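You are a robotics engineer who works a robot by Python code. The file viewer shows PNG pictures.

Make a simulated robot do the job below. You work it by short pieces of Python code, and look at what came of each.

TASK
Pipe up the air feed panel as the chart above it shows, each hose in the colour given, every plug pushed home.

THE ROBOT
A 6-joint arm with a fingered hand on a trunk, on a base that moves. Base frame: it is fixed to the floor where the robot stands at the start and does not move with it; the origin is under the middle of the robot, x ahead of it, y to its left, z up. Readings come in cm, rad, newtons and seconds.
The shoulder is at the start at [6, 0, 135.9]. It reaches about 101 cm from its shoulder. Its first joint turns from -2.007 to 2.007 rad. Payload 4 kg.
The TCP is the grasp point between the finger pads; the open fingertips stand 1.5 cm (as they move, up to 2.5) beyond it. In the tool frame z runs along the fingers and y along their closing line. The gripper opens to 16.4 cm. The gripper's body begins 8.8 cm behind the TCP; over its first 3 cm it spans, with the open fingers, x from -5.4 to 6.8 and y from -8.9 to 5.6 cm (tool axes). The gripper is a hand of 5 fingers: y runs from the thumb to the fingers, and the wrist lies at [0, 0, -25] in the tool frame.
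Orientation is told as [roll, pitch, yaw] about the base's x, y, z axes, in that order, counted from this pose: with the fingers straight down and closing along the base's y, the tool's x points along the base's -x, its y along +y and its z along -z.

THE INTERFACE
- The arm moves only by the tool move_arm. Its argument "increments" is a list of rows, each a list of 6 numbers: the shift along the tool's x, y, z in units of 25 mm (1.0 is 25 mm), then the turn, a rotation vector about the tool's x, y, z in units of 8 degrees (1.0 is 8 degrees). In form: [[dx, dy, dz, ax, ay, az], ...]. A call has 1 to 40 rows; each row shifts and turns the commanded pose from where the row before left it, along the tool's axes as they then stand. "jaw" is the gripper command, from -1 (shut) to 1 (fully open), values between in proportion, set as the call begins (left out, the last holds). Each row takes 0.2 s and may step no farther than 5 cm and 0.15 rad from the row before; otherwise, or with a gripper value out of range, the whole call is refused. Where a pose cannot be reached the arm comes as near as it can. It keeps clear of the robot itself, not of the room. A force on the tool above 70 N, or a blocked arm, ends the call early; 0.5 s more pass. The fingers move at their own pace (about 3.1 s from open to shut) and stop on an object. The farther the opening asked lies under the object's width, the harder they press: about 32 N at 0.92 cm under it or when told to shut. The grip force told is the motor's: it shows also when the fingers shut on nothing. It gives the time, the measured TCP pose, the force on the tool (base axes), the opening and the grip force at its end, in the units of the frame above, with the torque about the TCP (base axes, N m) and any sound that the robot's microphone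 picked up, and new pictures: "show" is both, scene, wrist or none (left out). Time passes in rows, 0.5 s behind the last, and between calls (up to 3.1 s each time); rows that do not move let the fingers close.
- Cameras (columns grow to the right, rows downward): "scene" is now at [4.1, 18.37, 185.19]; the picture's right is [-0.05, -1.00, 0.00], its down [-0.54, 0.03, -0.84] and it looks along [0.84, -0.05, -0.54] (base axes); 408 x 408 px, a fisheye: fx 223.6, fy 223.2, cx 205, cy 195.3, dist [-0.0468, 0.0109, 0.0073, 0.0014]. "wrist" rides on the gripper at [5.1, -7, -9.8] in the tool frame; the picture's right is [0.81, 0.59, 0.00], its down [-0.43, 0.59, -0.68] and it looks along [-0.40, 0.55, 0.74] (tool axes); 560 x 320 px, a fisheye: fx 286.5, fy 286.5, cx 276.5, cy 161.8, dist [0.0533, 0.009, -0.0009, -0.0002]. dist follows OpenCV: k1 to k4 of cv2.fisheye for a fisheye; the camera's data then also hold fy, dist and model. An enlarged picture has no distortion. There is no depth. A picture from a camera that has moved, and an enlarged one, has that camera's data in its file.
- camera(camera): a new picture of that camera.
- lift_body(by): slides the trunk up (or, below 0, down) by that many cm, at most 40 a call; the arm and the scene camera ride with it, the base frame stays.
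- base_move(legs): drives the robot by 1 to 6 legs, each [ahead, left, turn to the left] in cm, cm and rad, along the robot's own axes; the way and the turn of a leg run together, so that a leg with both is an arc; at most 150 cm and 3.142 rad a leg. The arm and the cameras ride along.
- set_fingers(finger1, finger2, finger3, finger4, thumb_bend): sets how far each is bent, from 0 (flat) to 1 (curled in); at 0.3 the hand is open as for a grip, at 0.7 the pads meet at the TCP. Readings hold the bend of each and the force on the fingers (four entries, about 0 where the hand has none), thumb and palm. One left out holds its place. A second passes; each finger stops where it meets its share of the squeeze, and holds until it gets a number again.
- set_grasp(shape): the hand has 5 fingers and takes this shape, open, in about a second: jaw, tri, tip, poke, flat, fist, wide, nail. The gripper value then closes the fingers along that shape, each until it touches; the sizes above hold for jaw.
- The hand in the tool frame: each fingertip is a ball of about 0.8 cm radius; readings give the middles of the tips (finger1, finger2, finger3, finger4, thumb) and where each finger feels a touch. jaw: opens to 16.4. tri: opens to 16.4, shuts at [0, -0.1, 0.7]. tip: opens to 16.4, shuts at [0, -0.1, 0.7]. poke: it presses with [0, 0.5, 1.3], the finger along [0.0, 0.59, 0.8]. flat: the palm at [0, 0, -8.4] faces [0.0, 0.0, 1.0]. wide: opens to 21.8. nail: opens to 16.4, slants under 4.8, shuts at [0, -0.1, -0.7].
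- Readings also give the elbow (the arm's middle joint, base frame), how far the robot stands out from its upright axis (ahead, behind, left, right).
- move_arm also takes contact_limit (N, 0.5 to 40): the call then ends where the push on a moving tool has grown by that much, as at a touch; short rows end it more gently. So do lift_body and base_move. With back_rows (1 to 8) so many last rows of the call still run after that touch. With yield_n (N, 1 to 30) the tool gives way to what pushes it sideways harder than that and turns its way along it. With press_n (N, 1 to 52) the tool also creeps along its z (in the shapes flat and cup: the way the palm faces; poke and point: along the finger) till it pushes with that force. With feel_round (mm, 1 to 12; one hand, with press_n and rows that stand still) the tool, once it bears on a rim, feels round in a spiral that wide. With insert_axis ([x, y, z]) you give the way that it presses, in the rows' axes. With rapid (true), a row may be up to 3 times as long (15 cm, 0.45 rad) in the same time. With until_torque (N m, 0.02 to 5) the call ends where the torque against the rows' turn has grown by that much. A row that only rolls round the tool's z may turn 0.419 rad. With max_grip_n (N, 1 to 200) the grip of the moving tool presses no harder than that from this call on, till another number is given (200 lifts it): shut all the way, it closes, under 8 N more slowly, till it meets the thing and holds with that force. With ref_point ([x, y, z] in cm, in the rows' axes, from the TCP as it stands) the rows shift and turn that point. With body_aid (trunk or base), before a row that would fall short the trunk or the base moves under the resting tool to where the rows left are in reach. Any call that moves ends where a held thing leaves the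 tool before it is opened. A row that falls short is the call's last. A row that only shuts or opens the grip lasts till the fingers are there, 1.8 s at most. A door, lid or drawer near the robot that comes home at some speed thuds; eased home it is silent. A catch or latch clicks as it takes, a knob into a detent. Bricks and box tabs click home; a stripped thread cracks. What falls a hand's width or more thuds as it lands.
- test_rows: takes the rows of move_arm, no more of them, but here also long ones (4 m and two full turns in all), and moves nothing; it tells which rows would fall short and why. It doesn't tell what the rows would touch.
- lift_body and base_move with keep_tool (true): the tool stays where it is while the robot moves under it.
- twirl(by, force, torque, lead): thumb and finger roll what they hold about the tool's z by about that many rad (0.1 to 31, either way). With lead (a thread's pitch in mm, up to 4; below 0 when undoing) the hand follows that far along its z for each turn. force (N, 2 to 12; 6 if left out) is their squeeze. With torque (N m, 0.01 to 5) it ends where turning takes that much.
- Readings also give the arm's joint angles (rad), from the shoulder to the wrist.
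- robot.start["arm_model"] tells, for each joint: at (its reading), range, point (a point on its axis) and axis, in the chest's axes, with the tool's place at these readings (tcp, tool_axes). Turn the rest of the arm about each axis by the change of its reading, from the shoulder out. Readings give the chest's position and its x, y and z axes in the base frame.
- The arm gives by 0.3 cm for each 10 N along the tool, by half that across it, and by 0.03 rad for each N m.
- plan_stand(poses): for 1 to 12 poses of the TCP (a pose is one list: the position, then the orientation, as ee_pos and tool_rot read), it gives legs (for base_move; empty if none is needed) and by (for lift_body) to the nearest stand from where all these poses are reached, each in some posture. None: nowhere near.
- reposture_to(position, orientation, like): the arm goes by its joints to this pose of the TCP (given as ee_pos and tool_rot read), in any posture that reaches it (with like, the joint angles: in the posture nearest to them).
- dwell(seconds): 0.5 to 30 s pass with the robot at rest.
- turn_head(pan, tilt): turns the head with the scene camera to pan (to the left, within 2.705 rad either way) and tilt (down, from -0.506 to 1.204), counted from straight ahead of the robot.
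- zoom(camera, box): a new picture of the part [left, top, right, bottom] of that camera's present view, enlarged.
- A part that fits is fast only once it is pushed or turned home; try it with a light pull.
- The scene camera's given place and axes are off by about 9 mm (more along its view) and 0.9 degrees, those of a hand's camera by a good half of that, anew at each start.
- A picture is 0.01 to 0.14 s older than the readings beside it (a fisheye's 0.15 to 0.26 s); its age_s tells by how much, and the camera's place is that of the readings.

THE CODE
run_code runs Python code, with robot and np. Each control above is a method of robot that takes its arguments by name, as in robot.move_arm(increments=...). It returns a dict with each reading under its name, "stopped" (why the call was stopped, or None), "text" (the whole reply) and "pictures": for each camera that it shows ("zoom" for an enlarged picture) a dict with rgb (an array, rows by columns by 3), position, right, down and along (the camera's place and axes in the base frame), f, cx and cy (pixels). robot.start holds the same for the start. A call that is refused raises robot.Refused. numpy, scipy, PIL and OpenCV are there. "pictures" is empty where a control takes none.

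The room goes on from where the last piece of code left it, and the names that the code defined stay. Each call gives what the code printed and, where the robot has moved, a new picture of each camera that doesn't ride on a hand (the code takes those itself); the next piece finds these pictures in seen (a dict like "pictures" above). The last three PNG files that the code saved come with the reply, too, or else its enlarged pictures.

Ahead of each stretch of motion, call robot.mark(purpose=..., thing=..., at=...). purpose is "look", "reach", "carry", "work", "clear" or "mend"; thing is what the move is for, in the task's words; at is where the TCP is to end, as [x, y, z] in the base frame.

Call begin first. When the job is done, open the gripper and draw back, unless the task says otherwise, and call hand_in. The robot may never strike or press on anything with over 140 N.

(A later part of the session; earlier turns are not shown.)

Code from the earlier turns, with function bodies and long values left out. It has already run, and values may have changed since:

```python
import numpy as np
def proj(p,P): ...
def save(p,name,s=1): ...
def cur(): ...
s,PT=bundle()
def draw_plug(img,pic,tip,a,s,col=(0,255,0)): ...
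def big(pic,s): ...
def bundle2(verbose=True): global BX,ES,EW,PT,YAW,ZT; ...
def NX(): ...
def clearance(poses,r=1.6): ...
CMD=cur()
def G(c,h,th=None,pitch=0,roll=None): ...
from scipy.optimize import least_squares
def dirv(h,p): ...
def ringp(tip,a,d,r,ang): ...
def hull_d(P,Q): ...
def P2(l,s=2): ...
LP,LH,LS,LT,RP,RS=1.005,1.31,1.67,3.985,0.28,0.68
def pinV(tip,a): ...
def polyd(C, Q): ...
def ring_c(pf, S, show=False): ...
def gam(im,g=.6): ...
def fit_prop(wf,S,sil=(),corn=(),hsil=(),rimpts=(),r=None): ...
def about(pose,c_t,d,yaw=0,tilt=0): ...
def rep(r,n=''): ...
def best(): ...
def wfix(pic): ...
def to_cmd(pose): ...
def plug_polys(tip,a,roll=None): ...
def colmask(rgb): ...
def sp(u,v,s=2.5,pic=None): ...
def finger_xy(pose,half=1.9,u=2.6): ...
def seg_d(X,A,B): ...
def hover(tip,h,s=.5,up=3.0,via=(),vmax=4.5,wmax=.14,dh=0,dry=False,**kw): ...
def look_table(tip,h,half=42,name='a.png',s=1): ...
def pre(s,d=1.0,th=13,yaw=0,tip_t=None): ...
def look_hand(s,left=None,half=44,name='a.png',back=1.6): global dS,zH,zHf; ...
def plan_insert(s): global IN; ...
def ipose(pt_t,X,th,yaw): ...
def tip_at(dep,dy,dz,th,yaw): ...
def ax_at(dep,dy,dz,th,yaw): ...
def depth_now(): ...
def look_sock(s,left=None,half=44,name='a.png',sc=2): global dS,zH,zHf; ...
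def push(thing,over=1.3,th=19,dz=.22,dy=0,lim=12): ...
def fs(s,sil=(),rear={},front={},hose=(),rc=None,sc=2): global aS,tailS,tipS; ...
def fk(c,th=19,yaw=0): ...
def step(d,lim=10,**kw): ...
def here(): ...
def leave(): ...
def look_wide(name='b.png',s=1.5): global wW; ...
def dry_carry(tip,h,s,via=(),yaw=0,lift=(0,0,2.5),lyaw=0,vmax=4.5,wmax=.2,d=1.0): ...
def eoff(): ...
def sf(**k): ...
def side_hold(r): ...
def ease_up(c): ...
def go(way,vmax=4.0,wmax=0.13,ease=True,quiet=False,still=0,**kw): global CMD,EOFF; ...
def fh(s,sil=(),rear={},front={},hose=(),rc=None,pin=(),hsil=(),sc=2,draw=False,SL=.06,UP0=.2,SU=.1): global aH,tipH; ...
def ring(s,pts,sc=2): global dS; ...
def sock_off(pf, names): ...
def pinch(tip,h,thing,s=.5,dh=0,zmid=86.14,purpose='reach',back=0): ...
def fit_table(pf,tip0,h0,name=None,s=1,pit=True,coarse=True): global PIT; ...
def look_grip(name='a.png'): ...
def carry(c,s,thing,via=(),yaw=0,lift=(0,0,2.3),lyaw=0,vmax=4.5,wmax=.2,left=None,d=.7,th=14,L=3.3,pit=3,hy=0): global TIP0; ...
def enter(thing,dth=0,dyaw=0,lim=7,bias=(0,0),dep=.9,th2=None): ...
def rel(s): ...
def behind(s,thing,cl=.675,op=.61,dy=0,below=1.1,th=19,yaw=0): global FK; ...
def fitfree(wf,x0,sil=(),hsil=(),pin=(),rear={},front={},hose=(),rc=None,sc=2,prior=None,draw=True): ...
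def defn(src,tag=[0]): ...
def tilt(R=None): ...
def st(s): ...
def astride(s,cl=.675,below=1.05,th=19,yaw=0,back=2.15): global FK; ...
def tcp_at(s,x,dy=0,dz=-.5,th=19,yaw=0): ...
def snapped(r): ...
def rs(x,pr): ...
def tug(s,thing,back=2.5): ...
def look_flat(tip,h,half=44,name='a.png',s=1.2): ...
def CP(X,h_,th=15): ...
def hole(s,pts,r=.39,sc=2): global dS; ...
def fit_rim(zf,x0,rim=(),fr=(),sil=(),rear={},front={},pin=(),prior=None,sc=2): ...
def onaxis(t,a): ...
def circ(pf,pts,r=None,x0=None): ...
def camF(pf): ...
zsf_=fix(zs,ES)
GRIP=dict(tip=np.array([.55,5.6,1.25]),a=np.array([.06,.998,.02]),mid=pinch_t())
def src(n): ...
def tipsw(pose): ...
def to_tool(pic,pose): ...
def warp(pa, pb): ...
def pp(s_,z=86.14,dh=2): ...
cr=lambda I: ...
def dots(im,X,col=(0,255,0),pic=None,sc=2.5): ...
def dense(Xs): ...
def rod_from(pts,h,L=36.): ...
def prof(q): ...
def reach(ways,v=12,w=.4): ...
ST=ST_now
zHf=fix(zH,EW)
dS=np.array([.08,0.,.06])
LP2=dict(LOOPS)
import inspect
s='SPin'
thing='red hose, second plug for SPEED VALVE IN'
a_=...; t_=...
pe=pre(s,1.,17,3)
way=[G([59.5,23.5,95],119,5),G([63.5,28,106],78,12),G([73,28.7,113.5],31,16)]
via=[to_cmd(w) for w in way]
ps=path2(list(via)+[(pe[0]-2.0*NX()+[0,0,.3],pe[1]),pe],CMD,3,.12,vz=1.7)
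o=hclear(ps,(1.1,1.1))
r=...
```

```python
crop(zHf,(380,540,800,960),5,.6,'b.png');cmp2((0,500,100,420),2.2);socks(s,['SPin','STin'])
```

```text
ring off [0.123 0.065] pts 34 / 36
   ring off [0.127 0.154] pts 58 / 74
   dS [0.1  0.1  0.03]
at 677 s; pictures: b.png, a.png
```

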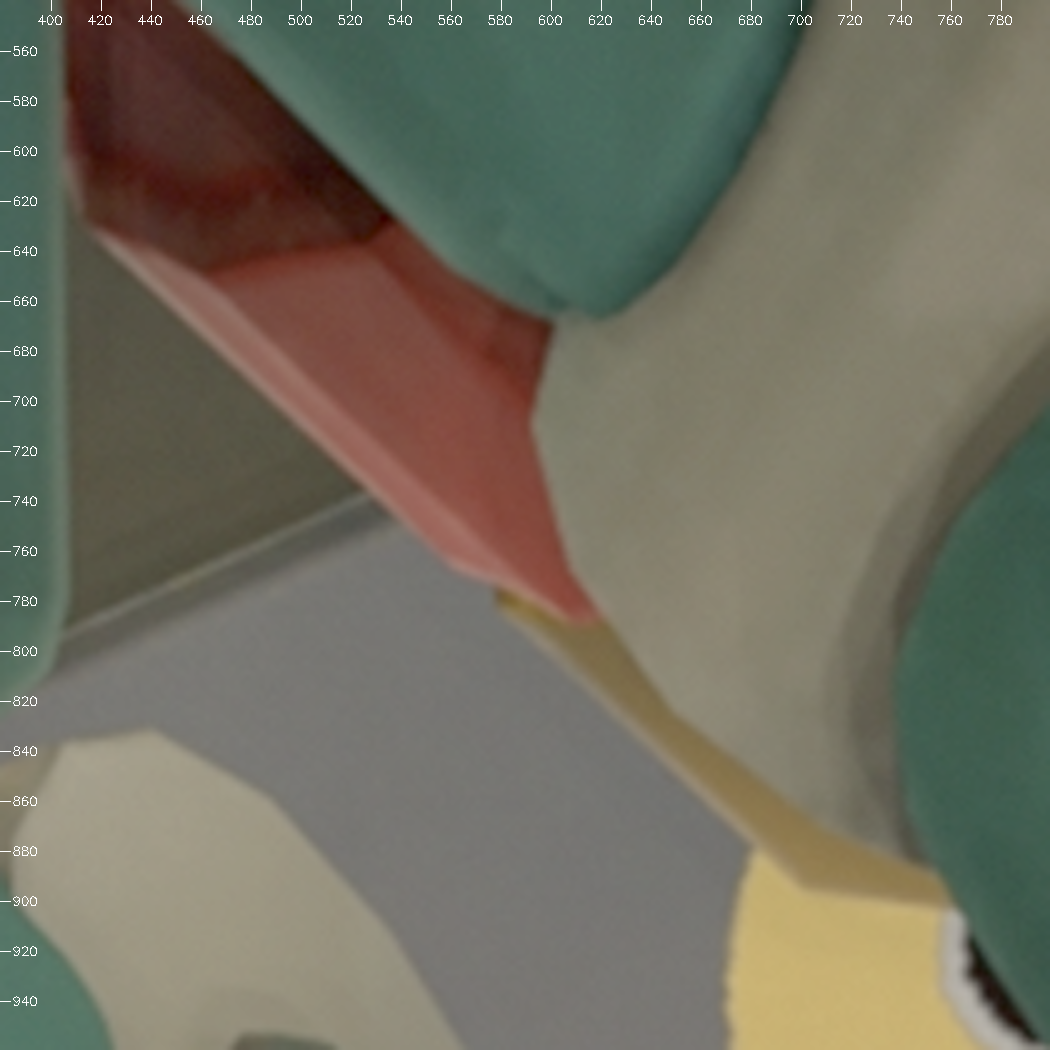

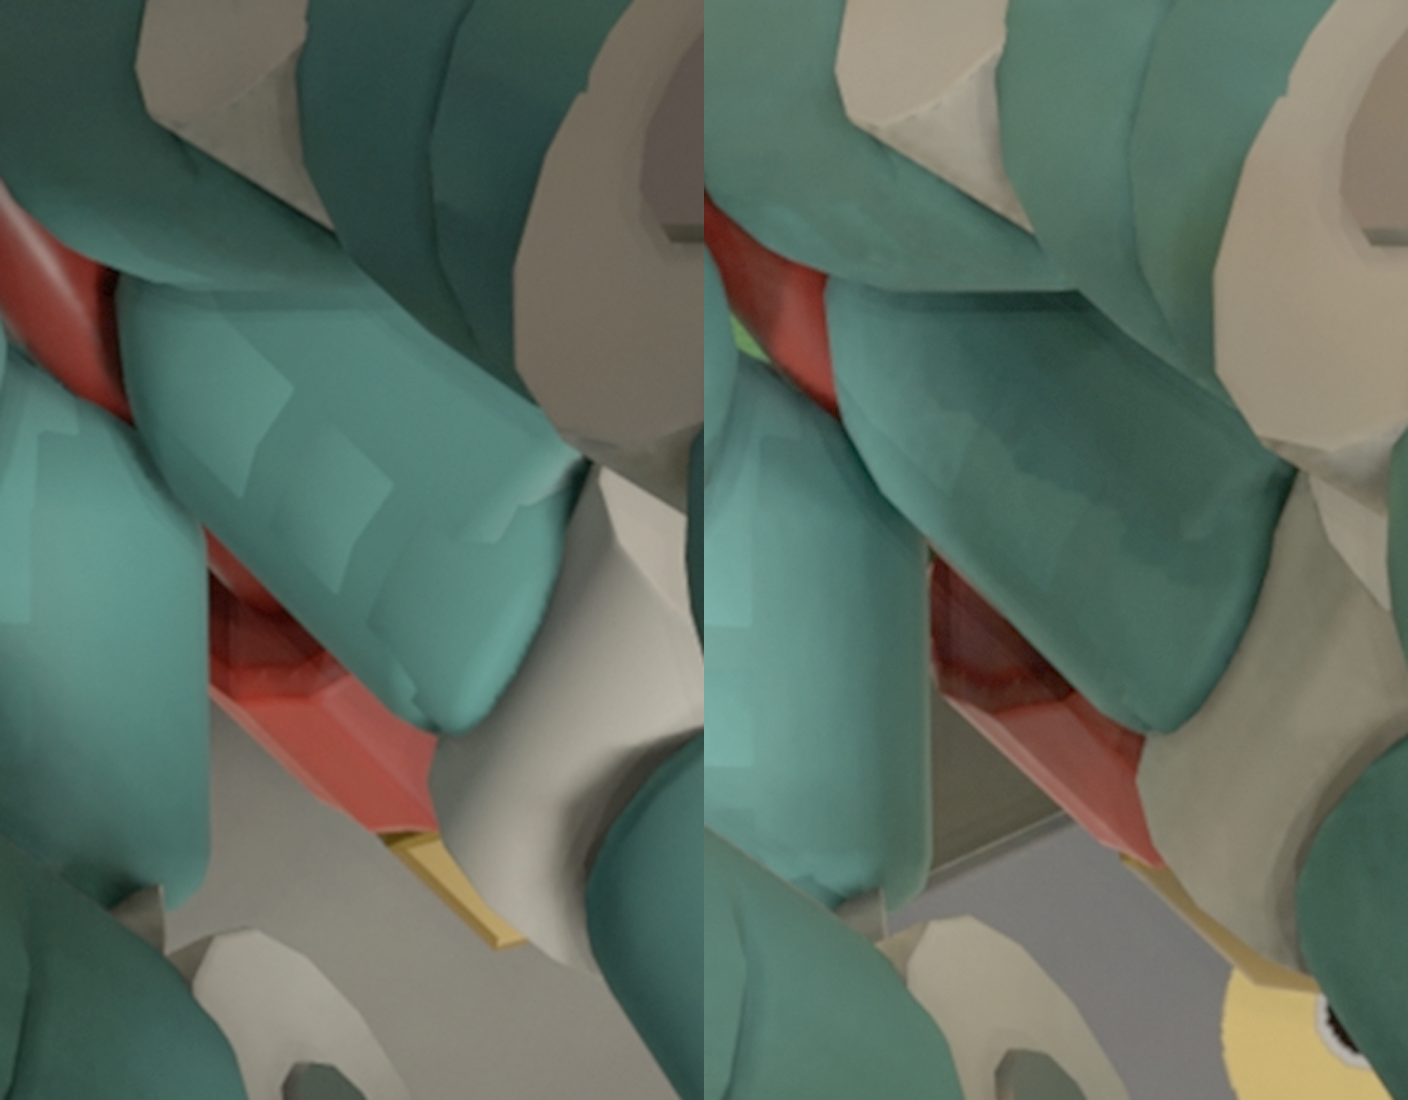

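```python
V=dict(sil=[(430,644),(480,690),(530,738),(560,767)],rim=[(406,600),(415,628),(440,639),(463,650),(495,641),(525,637)],fr=[(563,768),(585,776),(610,789)],hsil=[(590,791),(640,837),(690,885),(720,898),(755,903)],front={1:(702,895)},rear={1:(577,780)},hose=[(50,0),(120,90),(200,195),(280,300)])
for rp,up in [((-15.5,1.5),(.17,.06)),((-15,6),(.17,.12))]:
    t_,a_=wfit(V,[],yaw=(-3,4),rp=rp,UP=up,LAT=(.03,.07),s=s,draw=True)
V2=dict(V);V2.pop('rear');t2,a2=wfit(V2,[],yaw=(-3,4),rp=(-15.5,1.5),UP=(.17,.06),LAT=(.03,.07),s=s)
```

```text
tip [ 85.63  28.33 115.28] head 1.5 (in hand -1.4) pitch 8.3 L 5.61 lat -0.03 up 0.19 rms 0.84 sd [0.09 0.06 0.08 0.64 0.82] k [ 0.025 -0.04  -0.002 -0.     0.012  0.001  0.   ] shift [0. 0. 0. 0.]
   tip in tool [-0.13  6.39  1.91] rel pitch -8.8 [-1.17  0.72  0.56]
tip [ 85.67  28.33 115.28] head 1.8 (in hand -1.2) pitch 8.8 L 5.65 lat -0.00 up 0.24 rms 0.49 sd [0.13 0.07 0.09 0.62 0.82] k [ 0.026 -0.043 -0.001 -0.     0.013  0.001  0.   ] shift [0. 0. 0. 0.]
   tip in tool [-0.13  6.43  1.92] rel pitch -8.3 [-1.13  0.72  0.56]
tip [ 85.66  28.3  115.23] head 1.2 (in hand -1.8) pitch 7.8 L 5.63 lat -0.03 up 0.19 rms 0.83 sd [0.1  0.08 0.11 0.83 1.14] k [ 0.024 -0.038 -0.002 -0.     0.011  0.001  0.   ] shift [0. 0. 0. 0.]
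   tip in tool [-0.16  6.4   1.96] rel pitch -9.3 [-1.14  0.69  0.51]
at 677 s; pictures: b.png
```

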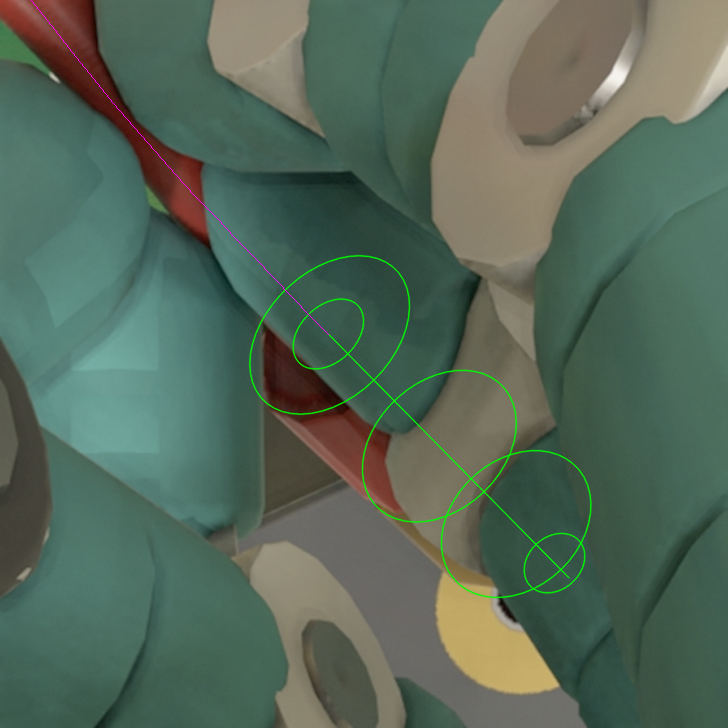

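```python
t_,a_=wfit(V,[],yaw=(-3,4),rp=(-12,4),UP=(.2,.08),LAT=(.0,.07),s=s);setgrip(t_,a_);OLD=(zHf,zsf_,cur())
P=about(CMD,GRIP['tip'],[3.,-.7,-.55],-1.5,-6);print(clearance([P],(1.,1.)))
aim2(s,thing,['SPin','STin'],d=.5,yaw=-1.5,dt=-6)
crop(zHf,(380,540,800,1000),4.6,.6,'b.png')
```

```text
tip [ 85.65  28.34 115.29] head 1.7 (in hand -1.2) pitch 8.7 L 5.63 lat -0.02 up 0.22 rms 0.47 sd [0.1  0.06 0.08 0.62 0.79] k [ 0.027 -0.04  -0.002 -0.     0.012  0.001  0.   ] shift [0. 0. 0. 0.]
   tip in tool [-0.12  6.41  1.9 ] rel pitch -8.4 [-1.15  0.72  0.57]
{'table': (27.24, 'f1', 0), 'panel': (5.45, 'f3', 0), 'blocks': (2.05, 'f3', 0), 'barrel': (17.47, 'f4', 0)}
t 678.3 6 | stop:  | pos [79.59, 27.621, 114.009] err [-0.02  0.16  0.02] F [0.0, -0.2, -0.8] ff [0.0, 0.1, 0.0, 0.1, 0.1] j6 0.73 []
   ring off [0.128 0.178] pts 16 / 17
   ring off [0.13  0.294] pts 45 / 49
   dS [0.16 0.09 0.13]
   tip [-0.62 -0.11 -0.06]
   ring off [0.128 0.182] pts 16 / 17
at 678 s; pictures: scene, a.png, b.png
```

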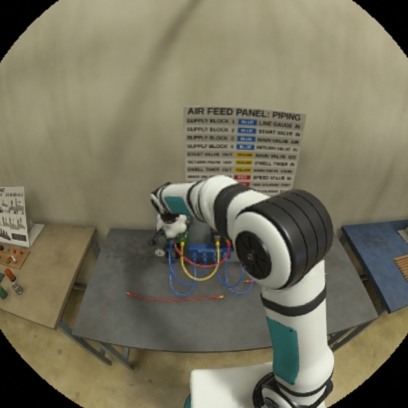

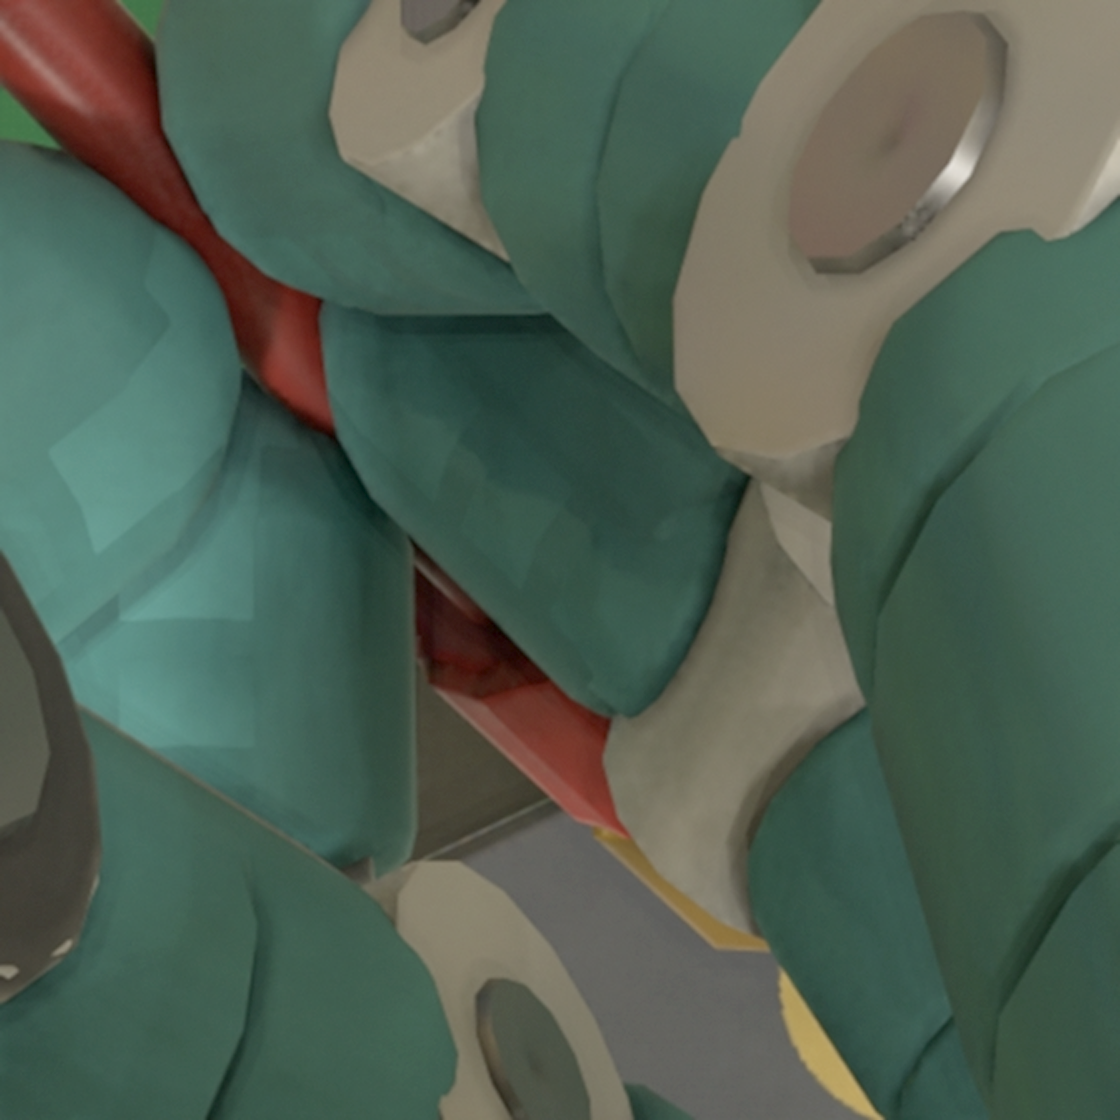

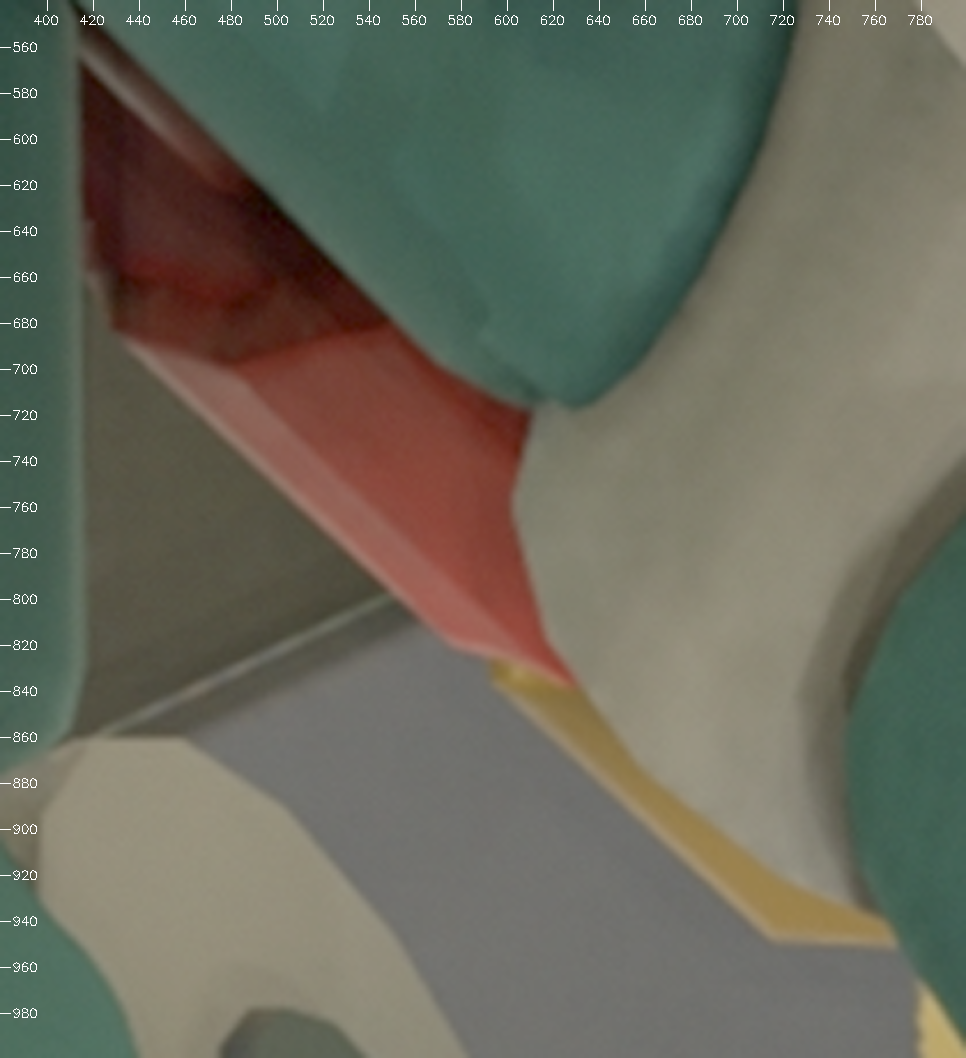

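```python
V=dict(sil=[(440,695),(490,740),(540,788),(574,818)],rim=[(418,655),(428,684),(455,691),(481,699),(515,688),(545,683)],fr=[(577,820),(600,826),(628,839)],hsil=[(605,846),(655,892),(705,938),(735,950),(765,952)],front={1:(716,948)},rear={1:(591,834)},hose=[(50,40),(130,135),(205,240),(290,355)])
t_,a_=wfit(V,[],yaw=(-1.5,3),rp=(-9,2),UP=(.2,.08),LAT=(.0,.07),s=s)
V2=dict(V);V2.pop('rear');t2,a2=wfit(V2,[],yaw=(-1.5,3),rp=(-9,2),UP=(.2,.08),LAT=(.0,.07),s=s)
sview(s)
```

```text
tip [ 86.28  27.54 114.76] head 0.4 (in hand -1.0) pitch 14.4 L 5.68 lat -0.03 up 0.22 rms 0.51 sd [0.1  0.06 0.07 0.62 0.76] k [ 0.03  -0.045 -0.001 -0.     0.016  0.     0.   ] shift [0. 0. 0. 0.]
   tip in tool [-0.08  6.46  1.91] rel pitch -8.5 [-0.57 -0.07 -0.05]
tip [ 86.29  27.53 114.75] head 0.4 (in hand -1.0) pitch 14.3 L 5.68 lat -0.03 up 0.22 rms 0.52 sd [0.11 0.07 0.09 0.71 0.9 ] k [ 0.03  -0.045 -0.001 -0.     0.016  0.     0.   ] shift [0. 0. 0. 0.]
   tip in tool [-0.09  6.46  1.93] rel pitch -8.6 [-0.56 -0.07 -0.07]
socket at [[417. 359.]]
at 678 s; pictures: b.png
```

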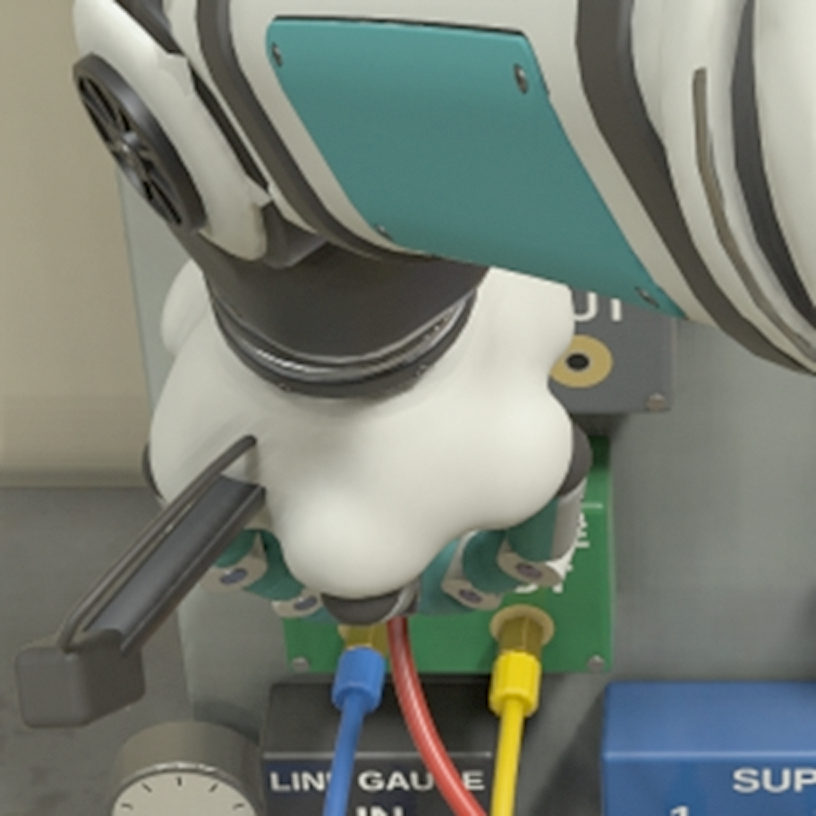

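```python
setgrip(t_,a_);print(tilt())
for dt in(10,12):
    P=about(CMD,GRIP['tip'],[2.9,0,0],0,dt);print(dt,clearance([P],(1.,1.)),np.degrees(np.arcsin((P[1]@GRIP['a'])[2])))
aim2(s,thing,['SPin','STin'],d=.45,yaw=0,dt=12);print(tilt())
crop(zHf,(380,500,800,960),4.6,.6,'b.png')
```

```text
22.9175366350389
10 {'table': (28.41, 'f1', 0), 'panel': (4.18, 'body', 0), 'blocks': (0.8, 'f3', 0), 'barrel': (17.28, 'f4', 0)} 4.53185345549881
12 {'table': (28.65, 'f1', 0), 'panel': (3.81, 'body', 0), 'blocks': (0.64, 'f3', 0), 'barrel': (17.28, 'f4', 0)} 2.5321038512550396
t 679.5 6 | stop:  | pos [79.609, 27.468, 115.541] err [-0.11 -0.07  0.09] F [0.6, 0.5, -1.6] ff [0.1, 0.0, 0.1, 0.0, 0.0] j6 1.028 []
   ring off [-0.005 -0.041] pts 12 / 13
   ring off [ 0.012 -0.03 ] pts 62 / 63
   dS [-0.01  0.01 -0.03]
   tip [-0.38 -0.12  0.21]
   ring off [-0.006 -0.045] pts 12 / 13
10.828705053823438
at 680 s; pictures: scene, a.png, b.png
```

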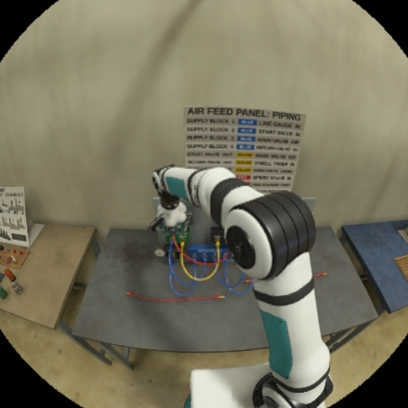

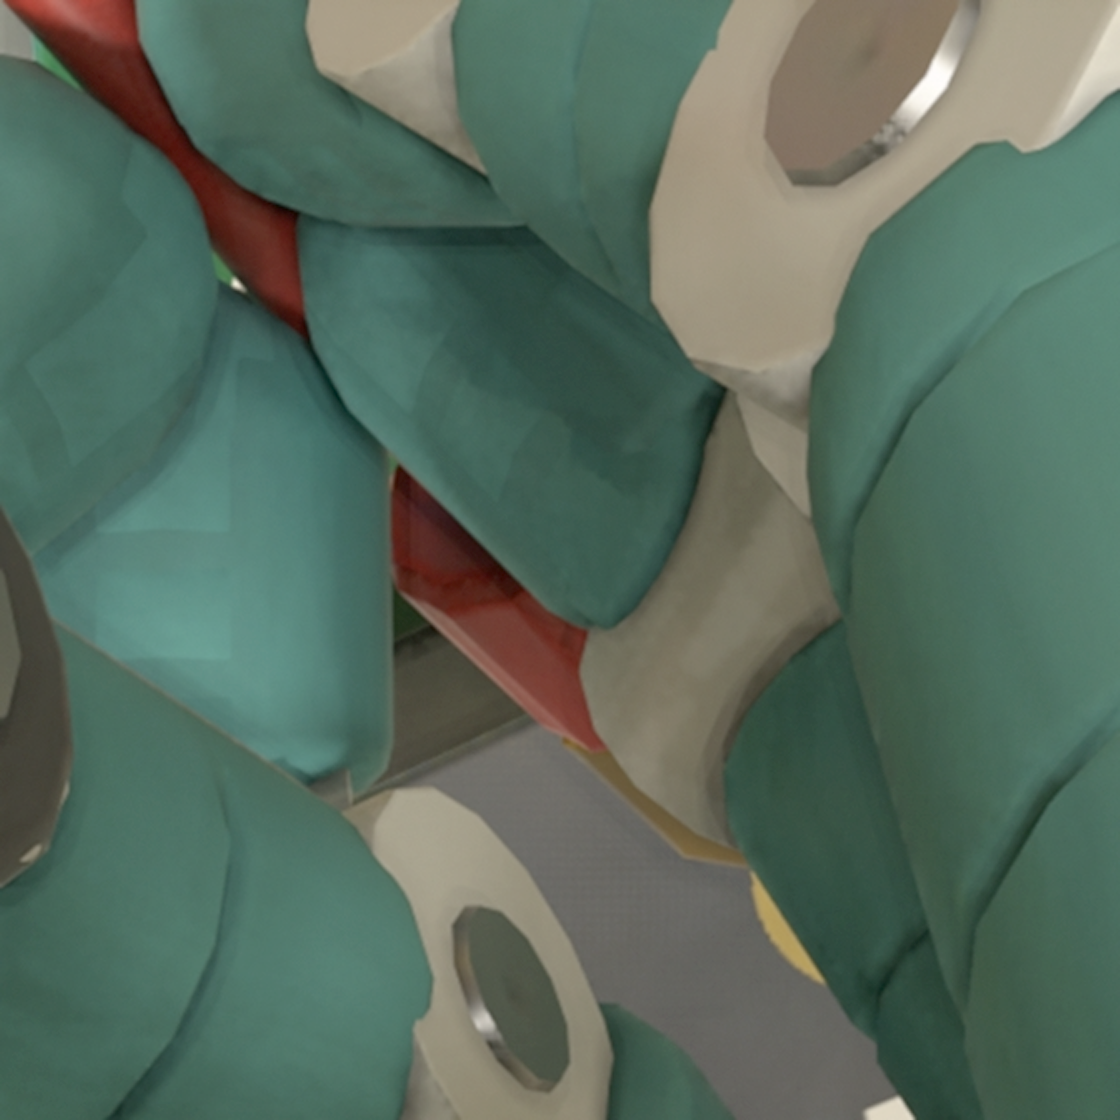

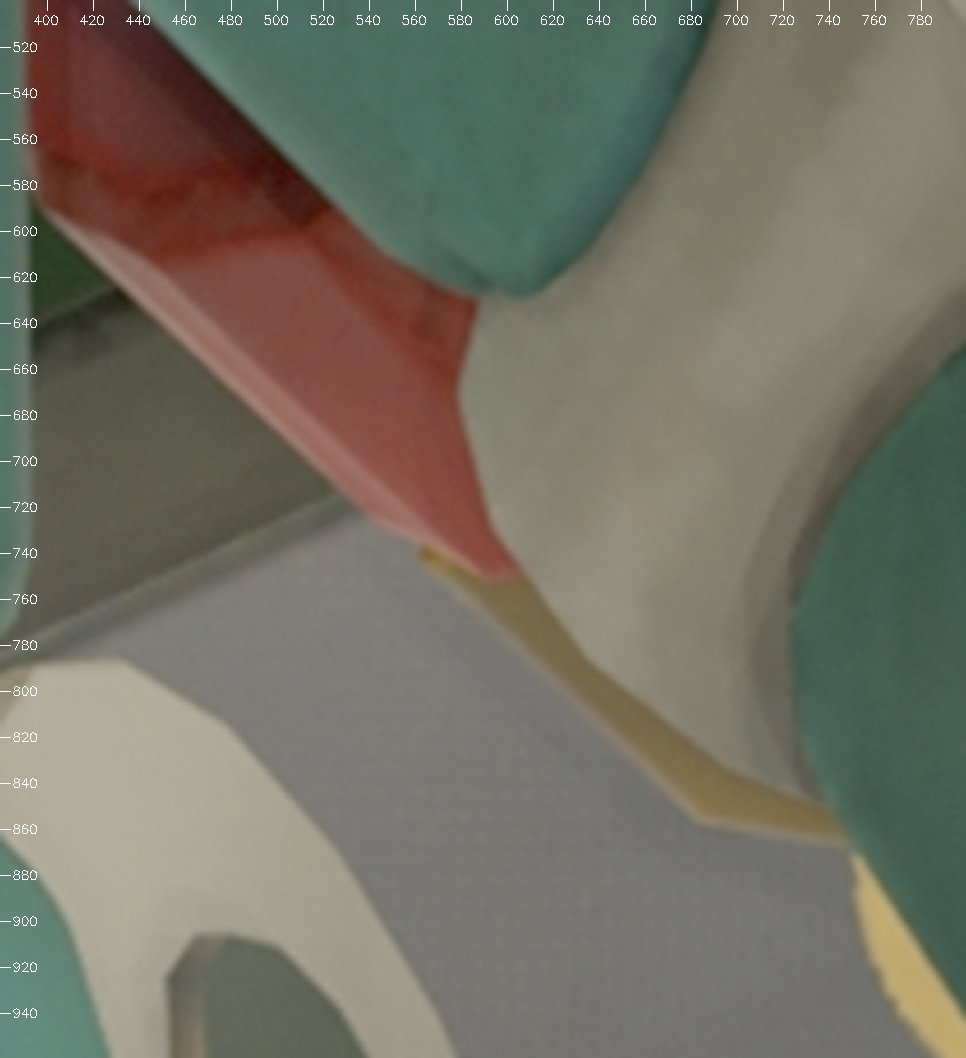

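```python
V=dict(sil=[(410,602),(460,648),(510,694),(542,726)],rim=[(396,587),(425,601),(448,613),(480,604),(510,601)],fr=[(546,728),(568,737),(591,752),(605,750)],hsil=[(575,754),(625,800),(672,845),(705,860),(742,866)],front={1:(683,857)},rear={1:(561,742)},hose=[(70,0),(130,80),(190,165),(270,270)])
t_,a_=wfit(V,[],yaw=(-1.2,3),rp=(-8.6,2),UP=(.2,.08),LAT=(.0,.07),s=s);setgrip(t_,a_)
e=tipnow(s)
if np.abs(e[1:]).max()<.3: q=feed(s,thing,gain=.85,dep=.75)
```

```text
tip [ 86.29  27.38 114.86] head 0.3 (in hand -1.2) pitch 2.3 L 5.65 lat -0.03 up 0.23 rms 0.47 sd [0.09 0.06 0.09 0.59 0.74] k [ 0.026 -0.053 -0.002 -0.     0.015  0.001  0.   ] shift [0. 0. 0. 0.]
   tip in tool [-0.1   6.43  1.92] rel pitch -8.5 [-0.4  -0.15  0.2 ]
t 681.1 7 | stop:  | pos [80.805, 27.654, 115.44] err [-0.07  0.01  0.16] F [-4.0, -0.2, -0.1] ff [0.1, 0.0, 0.0, 0.1, 0.0] j6 1.045 []
   tips [[0.88, 0.71, 0.79], [-0.93, 0.79, 0.81]] touch [0, 0] bend [0.68, 0.67] rel [-5.    0.11  0.13] tcp -5.90 th 10.7
   ring off [0.087 0.168] pts 23 / 28
   tip by fingers [0.65 0.04 0.16]
at 681 s; pictures: scene, a.png
```

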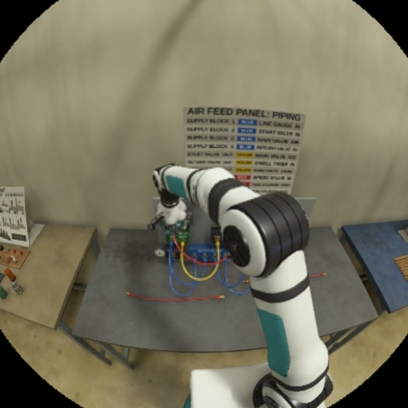

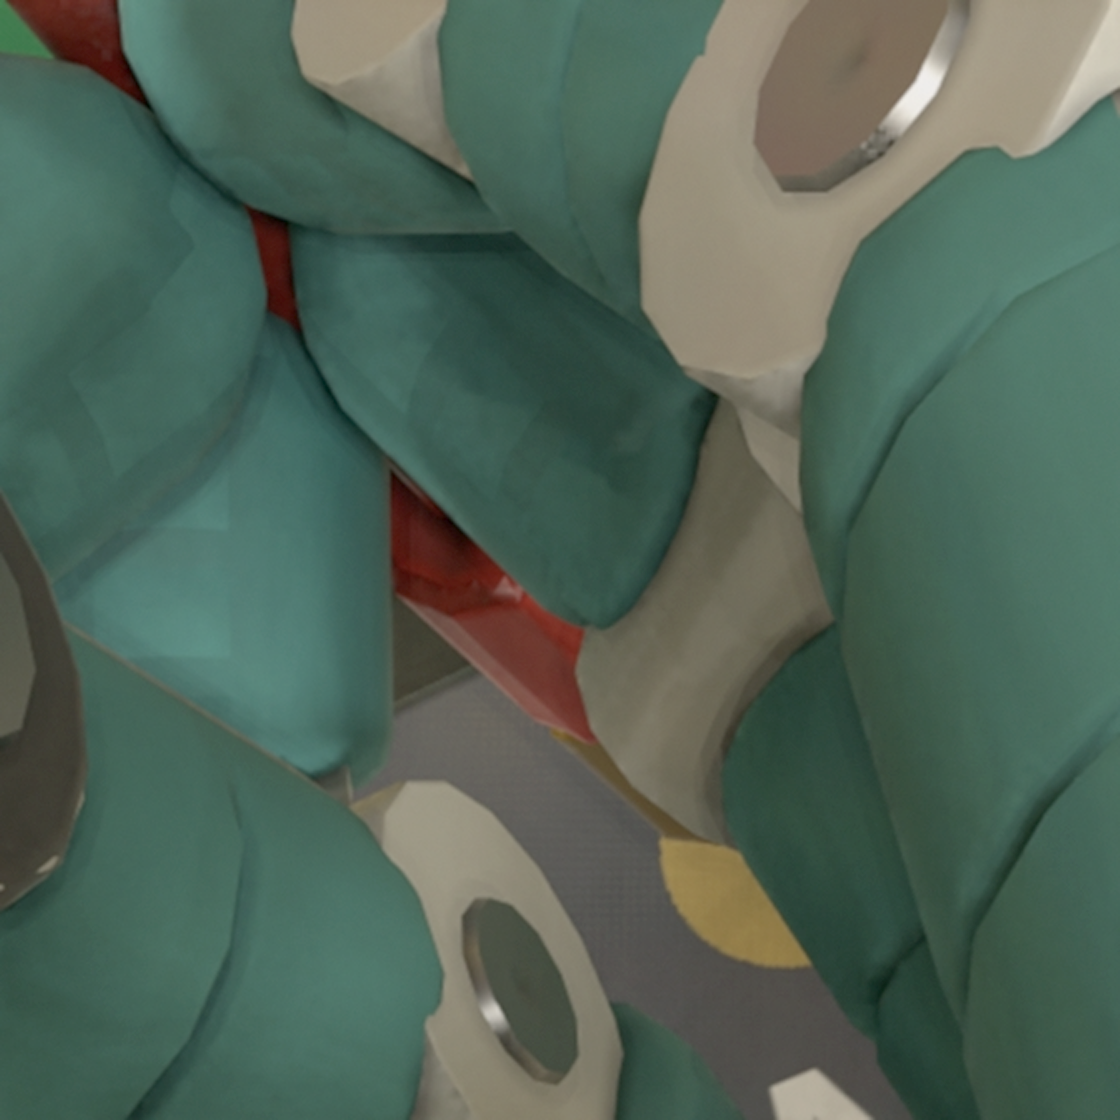

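```python
socks(s,['SPin','STin']);print(rel(s),ST['fingertips'][:4])
ok=hhome(s,thing,y=.05,z=.2,fw=2.05,th=13.5,yaw=0)
```

```text
ring off [0.088 0.172] pts 23 / 28
   ring off [0.051 0.359] pts 37 / 44
   dS [0.17 0.02 0.07]
[-5.18  0.1   0.03] [[0.97, -0.58, 0.79], [0.88, 0.71, 0.79], [-0.93, 0.79, 0.81], [-0.48, -0.31, 0.35]]
{'table': (28.65, 'f1', 0), 'panel': (4.44, 'f3', 0), 'blocks': (1.04, 'f3', 0), 'barrel': (17.48, 'f4', 0)}
t 683.0 6 | stop: stopped in row 6: the force on the tool changed by as much as was aske | pos [81.757, 27.752, 115.471] err [0. 0. 0.] F [-10.4, -0.9, -1.2] ff [0.0, 0.0, 0.0, 0.0, 0.0] j6 1.005 []
   tips [[0.51, 0.43, 0.61], [-1.06, 0.63, 0.8]] touch [0, 0] bend [0.71, 0.68] rel [-4.44 -0.05  0.15] tcp -4.95 th 13.1
   snapped False
at 683 s; pictures: scene, 2288_zoom.png, 2290_zoom.png
```

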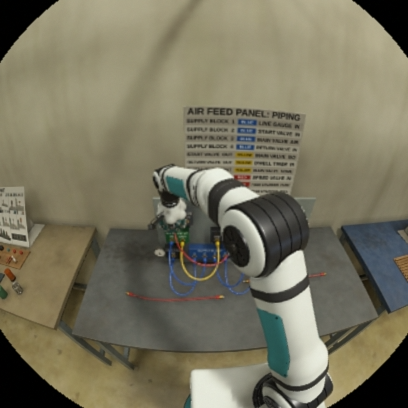

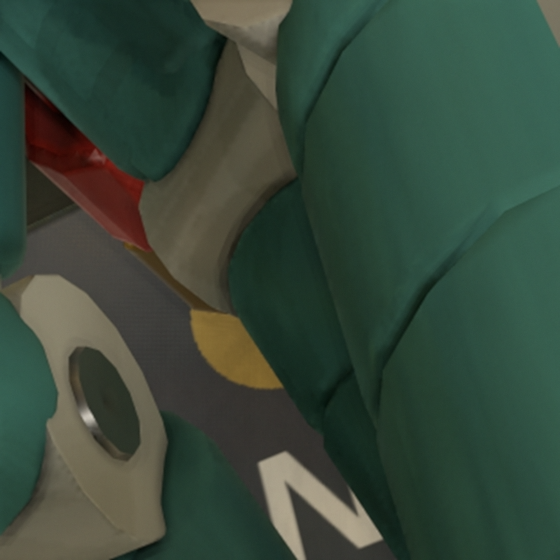

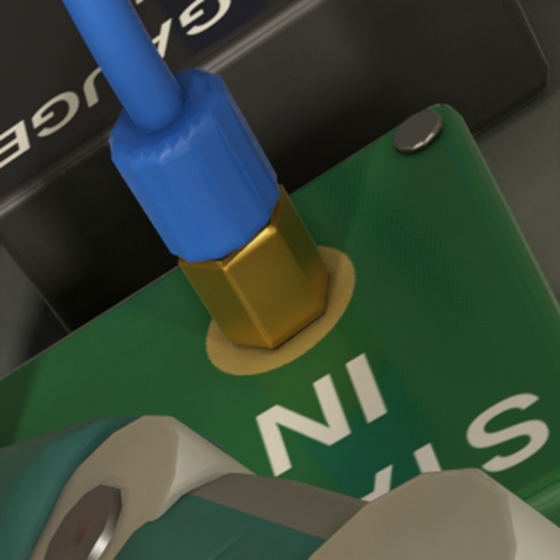

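```python
d_=dS.copy();hlook(s);dS=d_;socks(s,['SPin','STin']);print(rel(s),ST['fingertips'],ST['wrist_force'],ST.get('wrist_torque'));print(r['text'][-400:] if False else '')
crop(zHf,(340,440,860,1000),3.8,.55,'b.png')
```

```text
no ring
   no ring
   ring off [0.1   0.023] pts 62 / 62
   dS [ 0.02  0.09 -0.  ]
[-4.28 -0.12  0.22] [[1.13, -0.65, 0.87], [0.51, 0.43, 0.61], [-1.06, 0.63, 0.8], [-0.32, -0.4, 0.26], [0.05, 2.9, -4.05]] [-10.4, -0.9, -1.2] None
at 683 s; pictures: a.png, b.png
```

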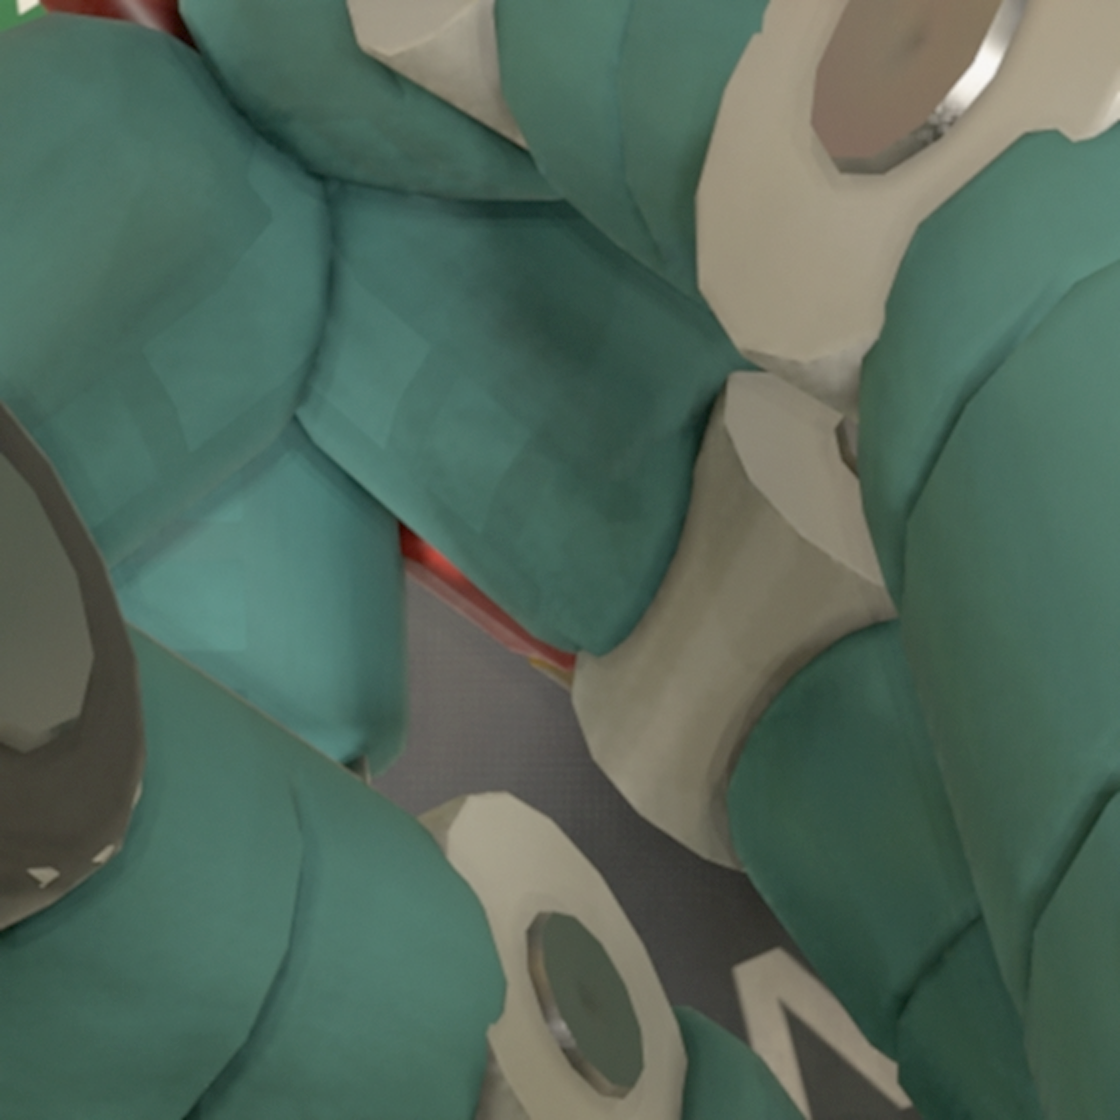

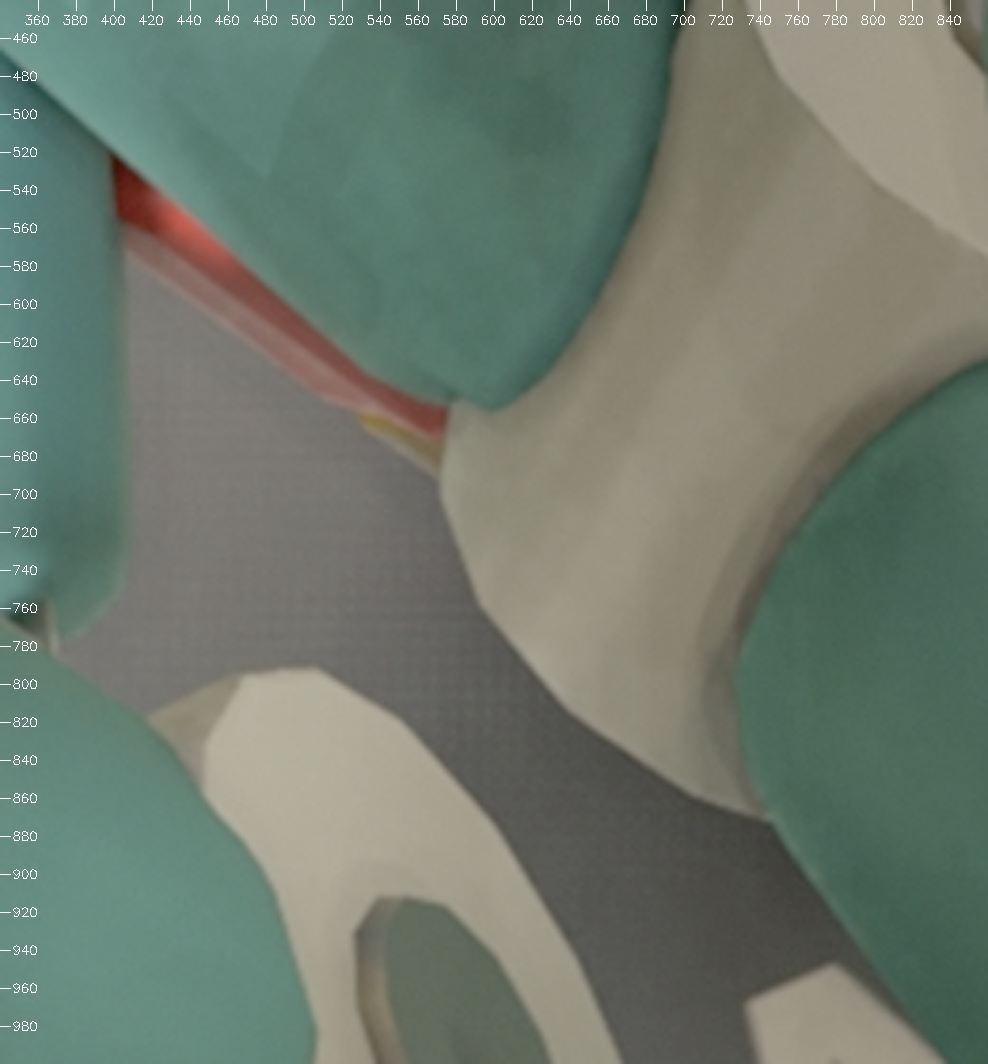

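```python
A48=np.linspace(0,2*np.pi,49)
def fitin(v,pic,S,x0=(.7,0,0),sd=(.5,5,5),rolls=(.5,.9,1.3)):
    pxcm=pic['f']/np.linalg.norm(pic['position']-S+2*NX())
    def geo(x):
        a=dirv(np.degrees(YAW)+x[1],x[2]);return S+np.r_[0,x[4:6]]+x[0]*a,a
    def rs(x):
        tip,a=geo(x);Q=lambda k:P2(v[k],2);o=[];sg=.025
        if 'rim' in v: o.append(polyd(proj(pic,ringp(tip,a,LT-.1,.68,A48)),Q('rim'))/pxcm/sg)
        if 'fr' in v: o.append(polyd(proj(pic,ringp(tip,a,LP+LH+.1,.68,A48)),Q('fr'))/pxcm/sg)
        if 'sil' in v: o.append(hull_d(proj(pic,plug_polys(tip,a,x[3])[0]),Q('sil'))/pxcm/sg/.6)
        if 'hsil' in v: o.append(hull_d(proj(pic,plug_polys(tip,a,x[3])[1]),Q('hsil'))/pxcm/sg)
        for d,k_ in((LP+LH,'rear'),(LP,'front')):
            for k,uv in v.get(k_,{}).items(): o.append((proj(pic,ringp(tip,a,d,RS,x[3]+k*np.pi/3))[0]-P2(uv,2))/pxcm/sg)
        o.append((x[:3]-x0)/sd);o.append(x[4:6]/.05);return np.concatenate([np.ravel(q) for q in o])
    b=min([least_squares(rs,np.r_[x0,ro,0,0],loss='soft_l1') for ro in rolls],key=lambda o:o.cost)
    print('depth %.2f (home %.2f) yaw %.1f pitch %.1f off'%(b.x[0],LP,b.x[1],b.x[2]),np.round(b.x[4:],2),'rms %.2f'%np.sqrt(np.mean(b.fun**2)),'sd',np.round(np.sqrt(np.diag(np.linalg.inv(b.jac.T@b.jac+1e-4*np.eye(6))))[:3],2));return geo(b.x)
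V=dict(sil=[(408,573),(460,612),(508,648)],rim=[(404,557),(430,568)],fr=[(510,648),(535,658),(565,670)],hsil=[(545,673),(568,690)],rear={1:(529,662)})
t_,a_=fitin(V,zHf,PT[s]+dS)
im=gam(big(zHf,2),.6);draw_plug(im,zHf,t_,a_,2);draw_plug(im,zHf,PT[s]+dS+LP*NX(),NX(),2,(255,0,255));save(im,'a.png')
p,R=cur();T=p+np.array(ST['fingertips'])@R.T-PT[s]-dS;print(np.round(T,2));print(clearance([cur()],(1.,1.)));sview(s)
```

```text
depth 0.42 (home 1.00) yaw -2.3 pitch -7.5 off [-0.01 -0.  ] rms 0.55 sd [0.28 2.29 3.05]
[[-5.4   1.28 -0.2 ]
 [-4.4   0.66  0.29]
 [-4.16 -0.91  0.15]
 [-5.29 -0.17  0.44]
 [-3.05  0.18  5.39]]
{'table': (28.71, 'f4', 0), 'panel': (4.93, 'body', 0), 'blocks': (1.53, 'f3', 0), 'barrel': (17.83, 'f4', 0)}
socket at [[417. 360.]]
at 683 s; pictures: a.png, b.png
```

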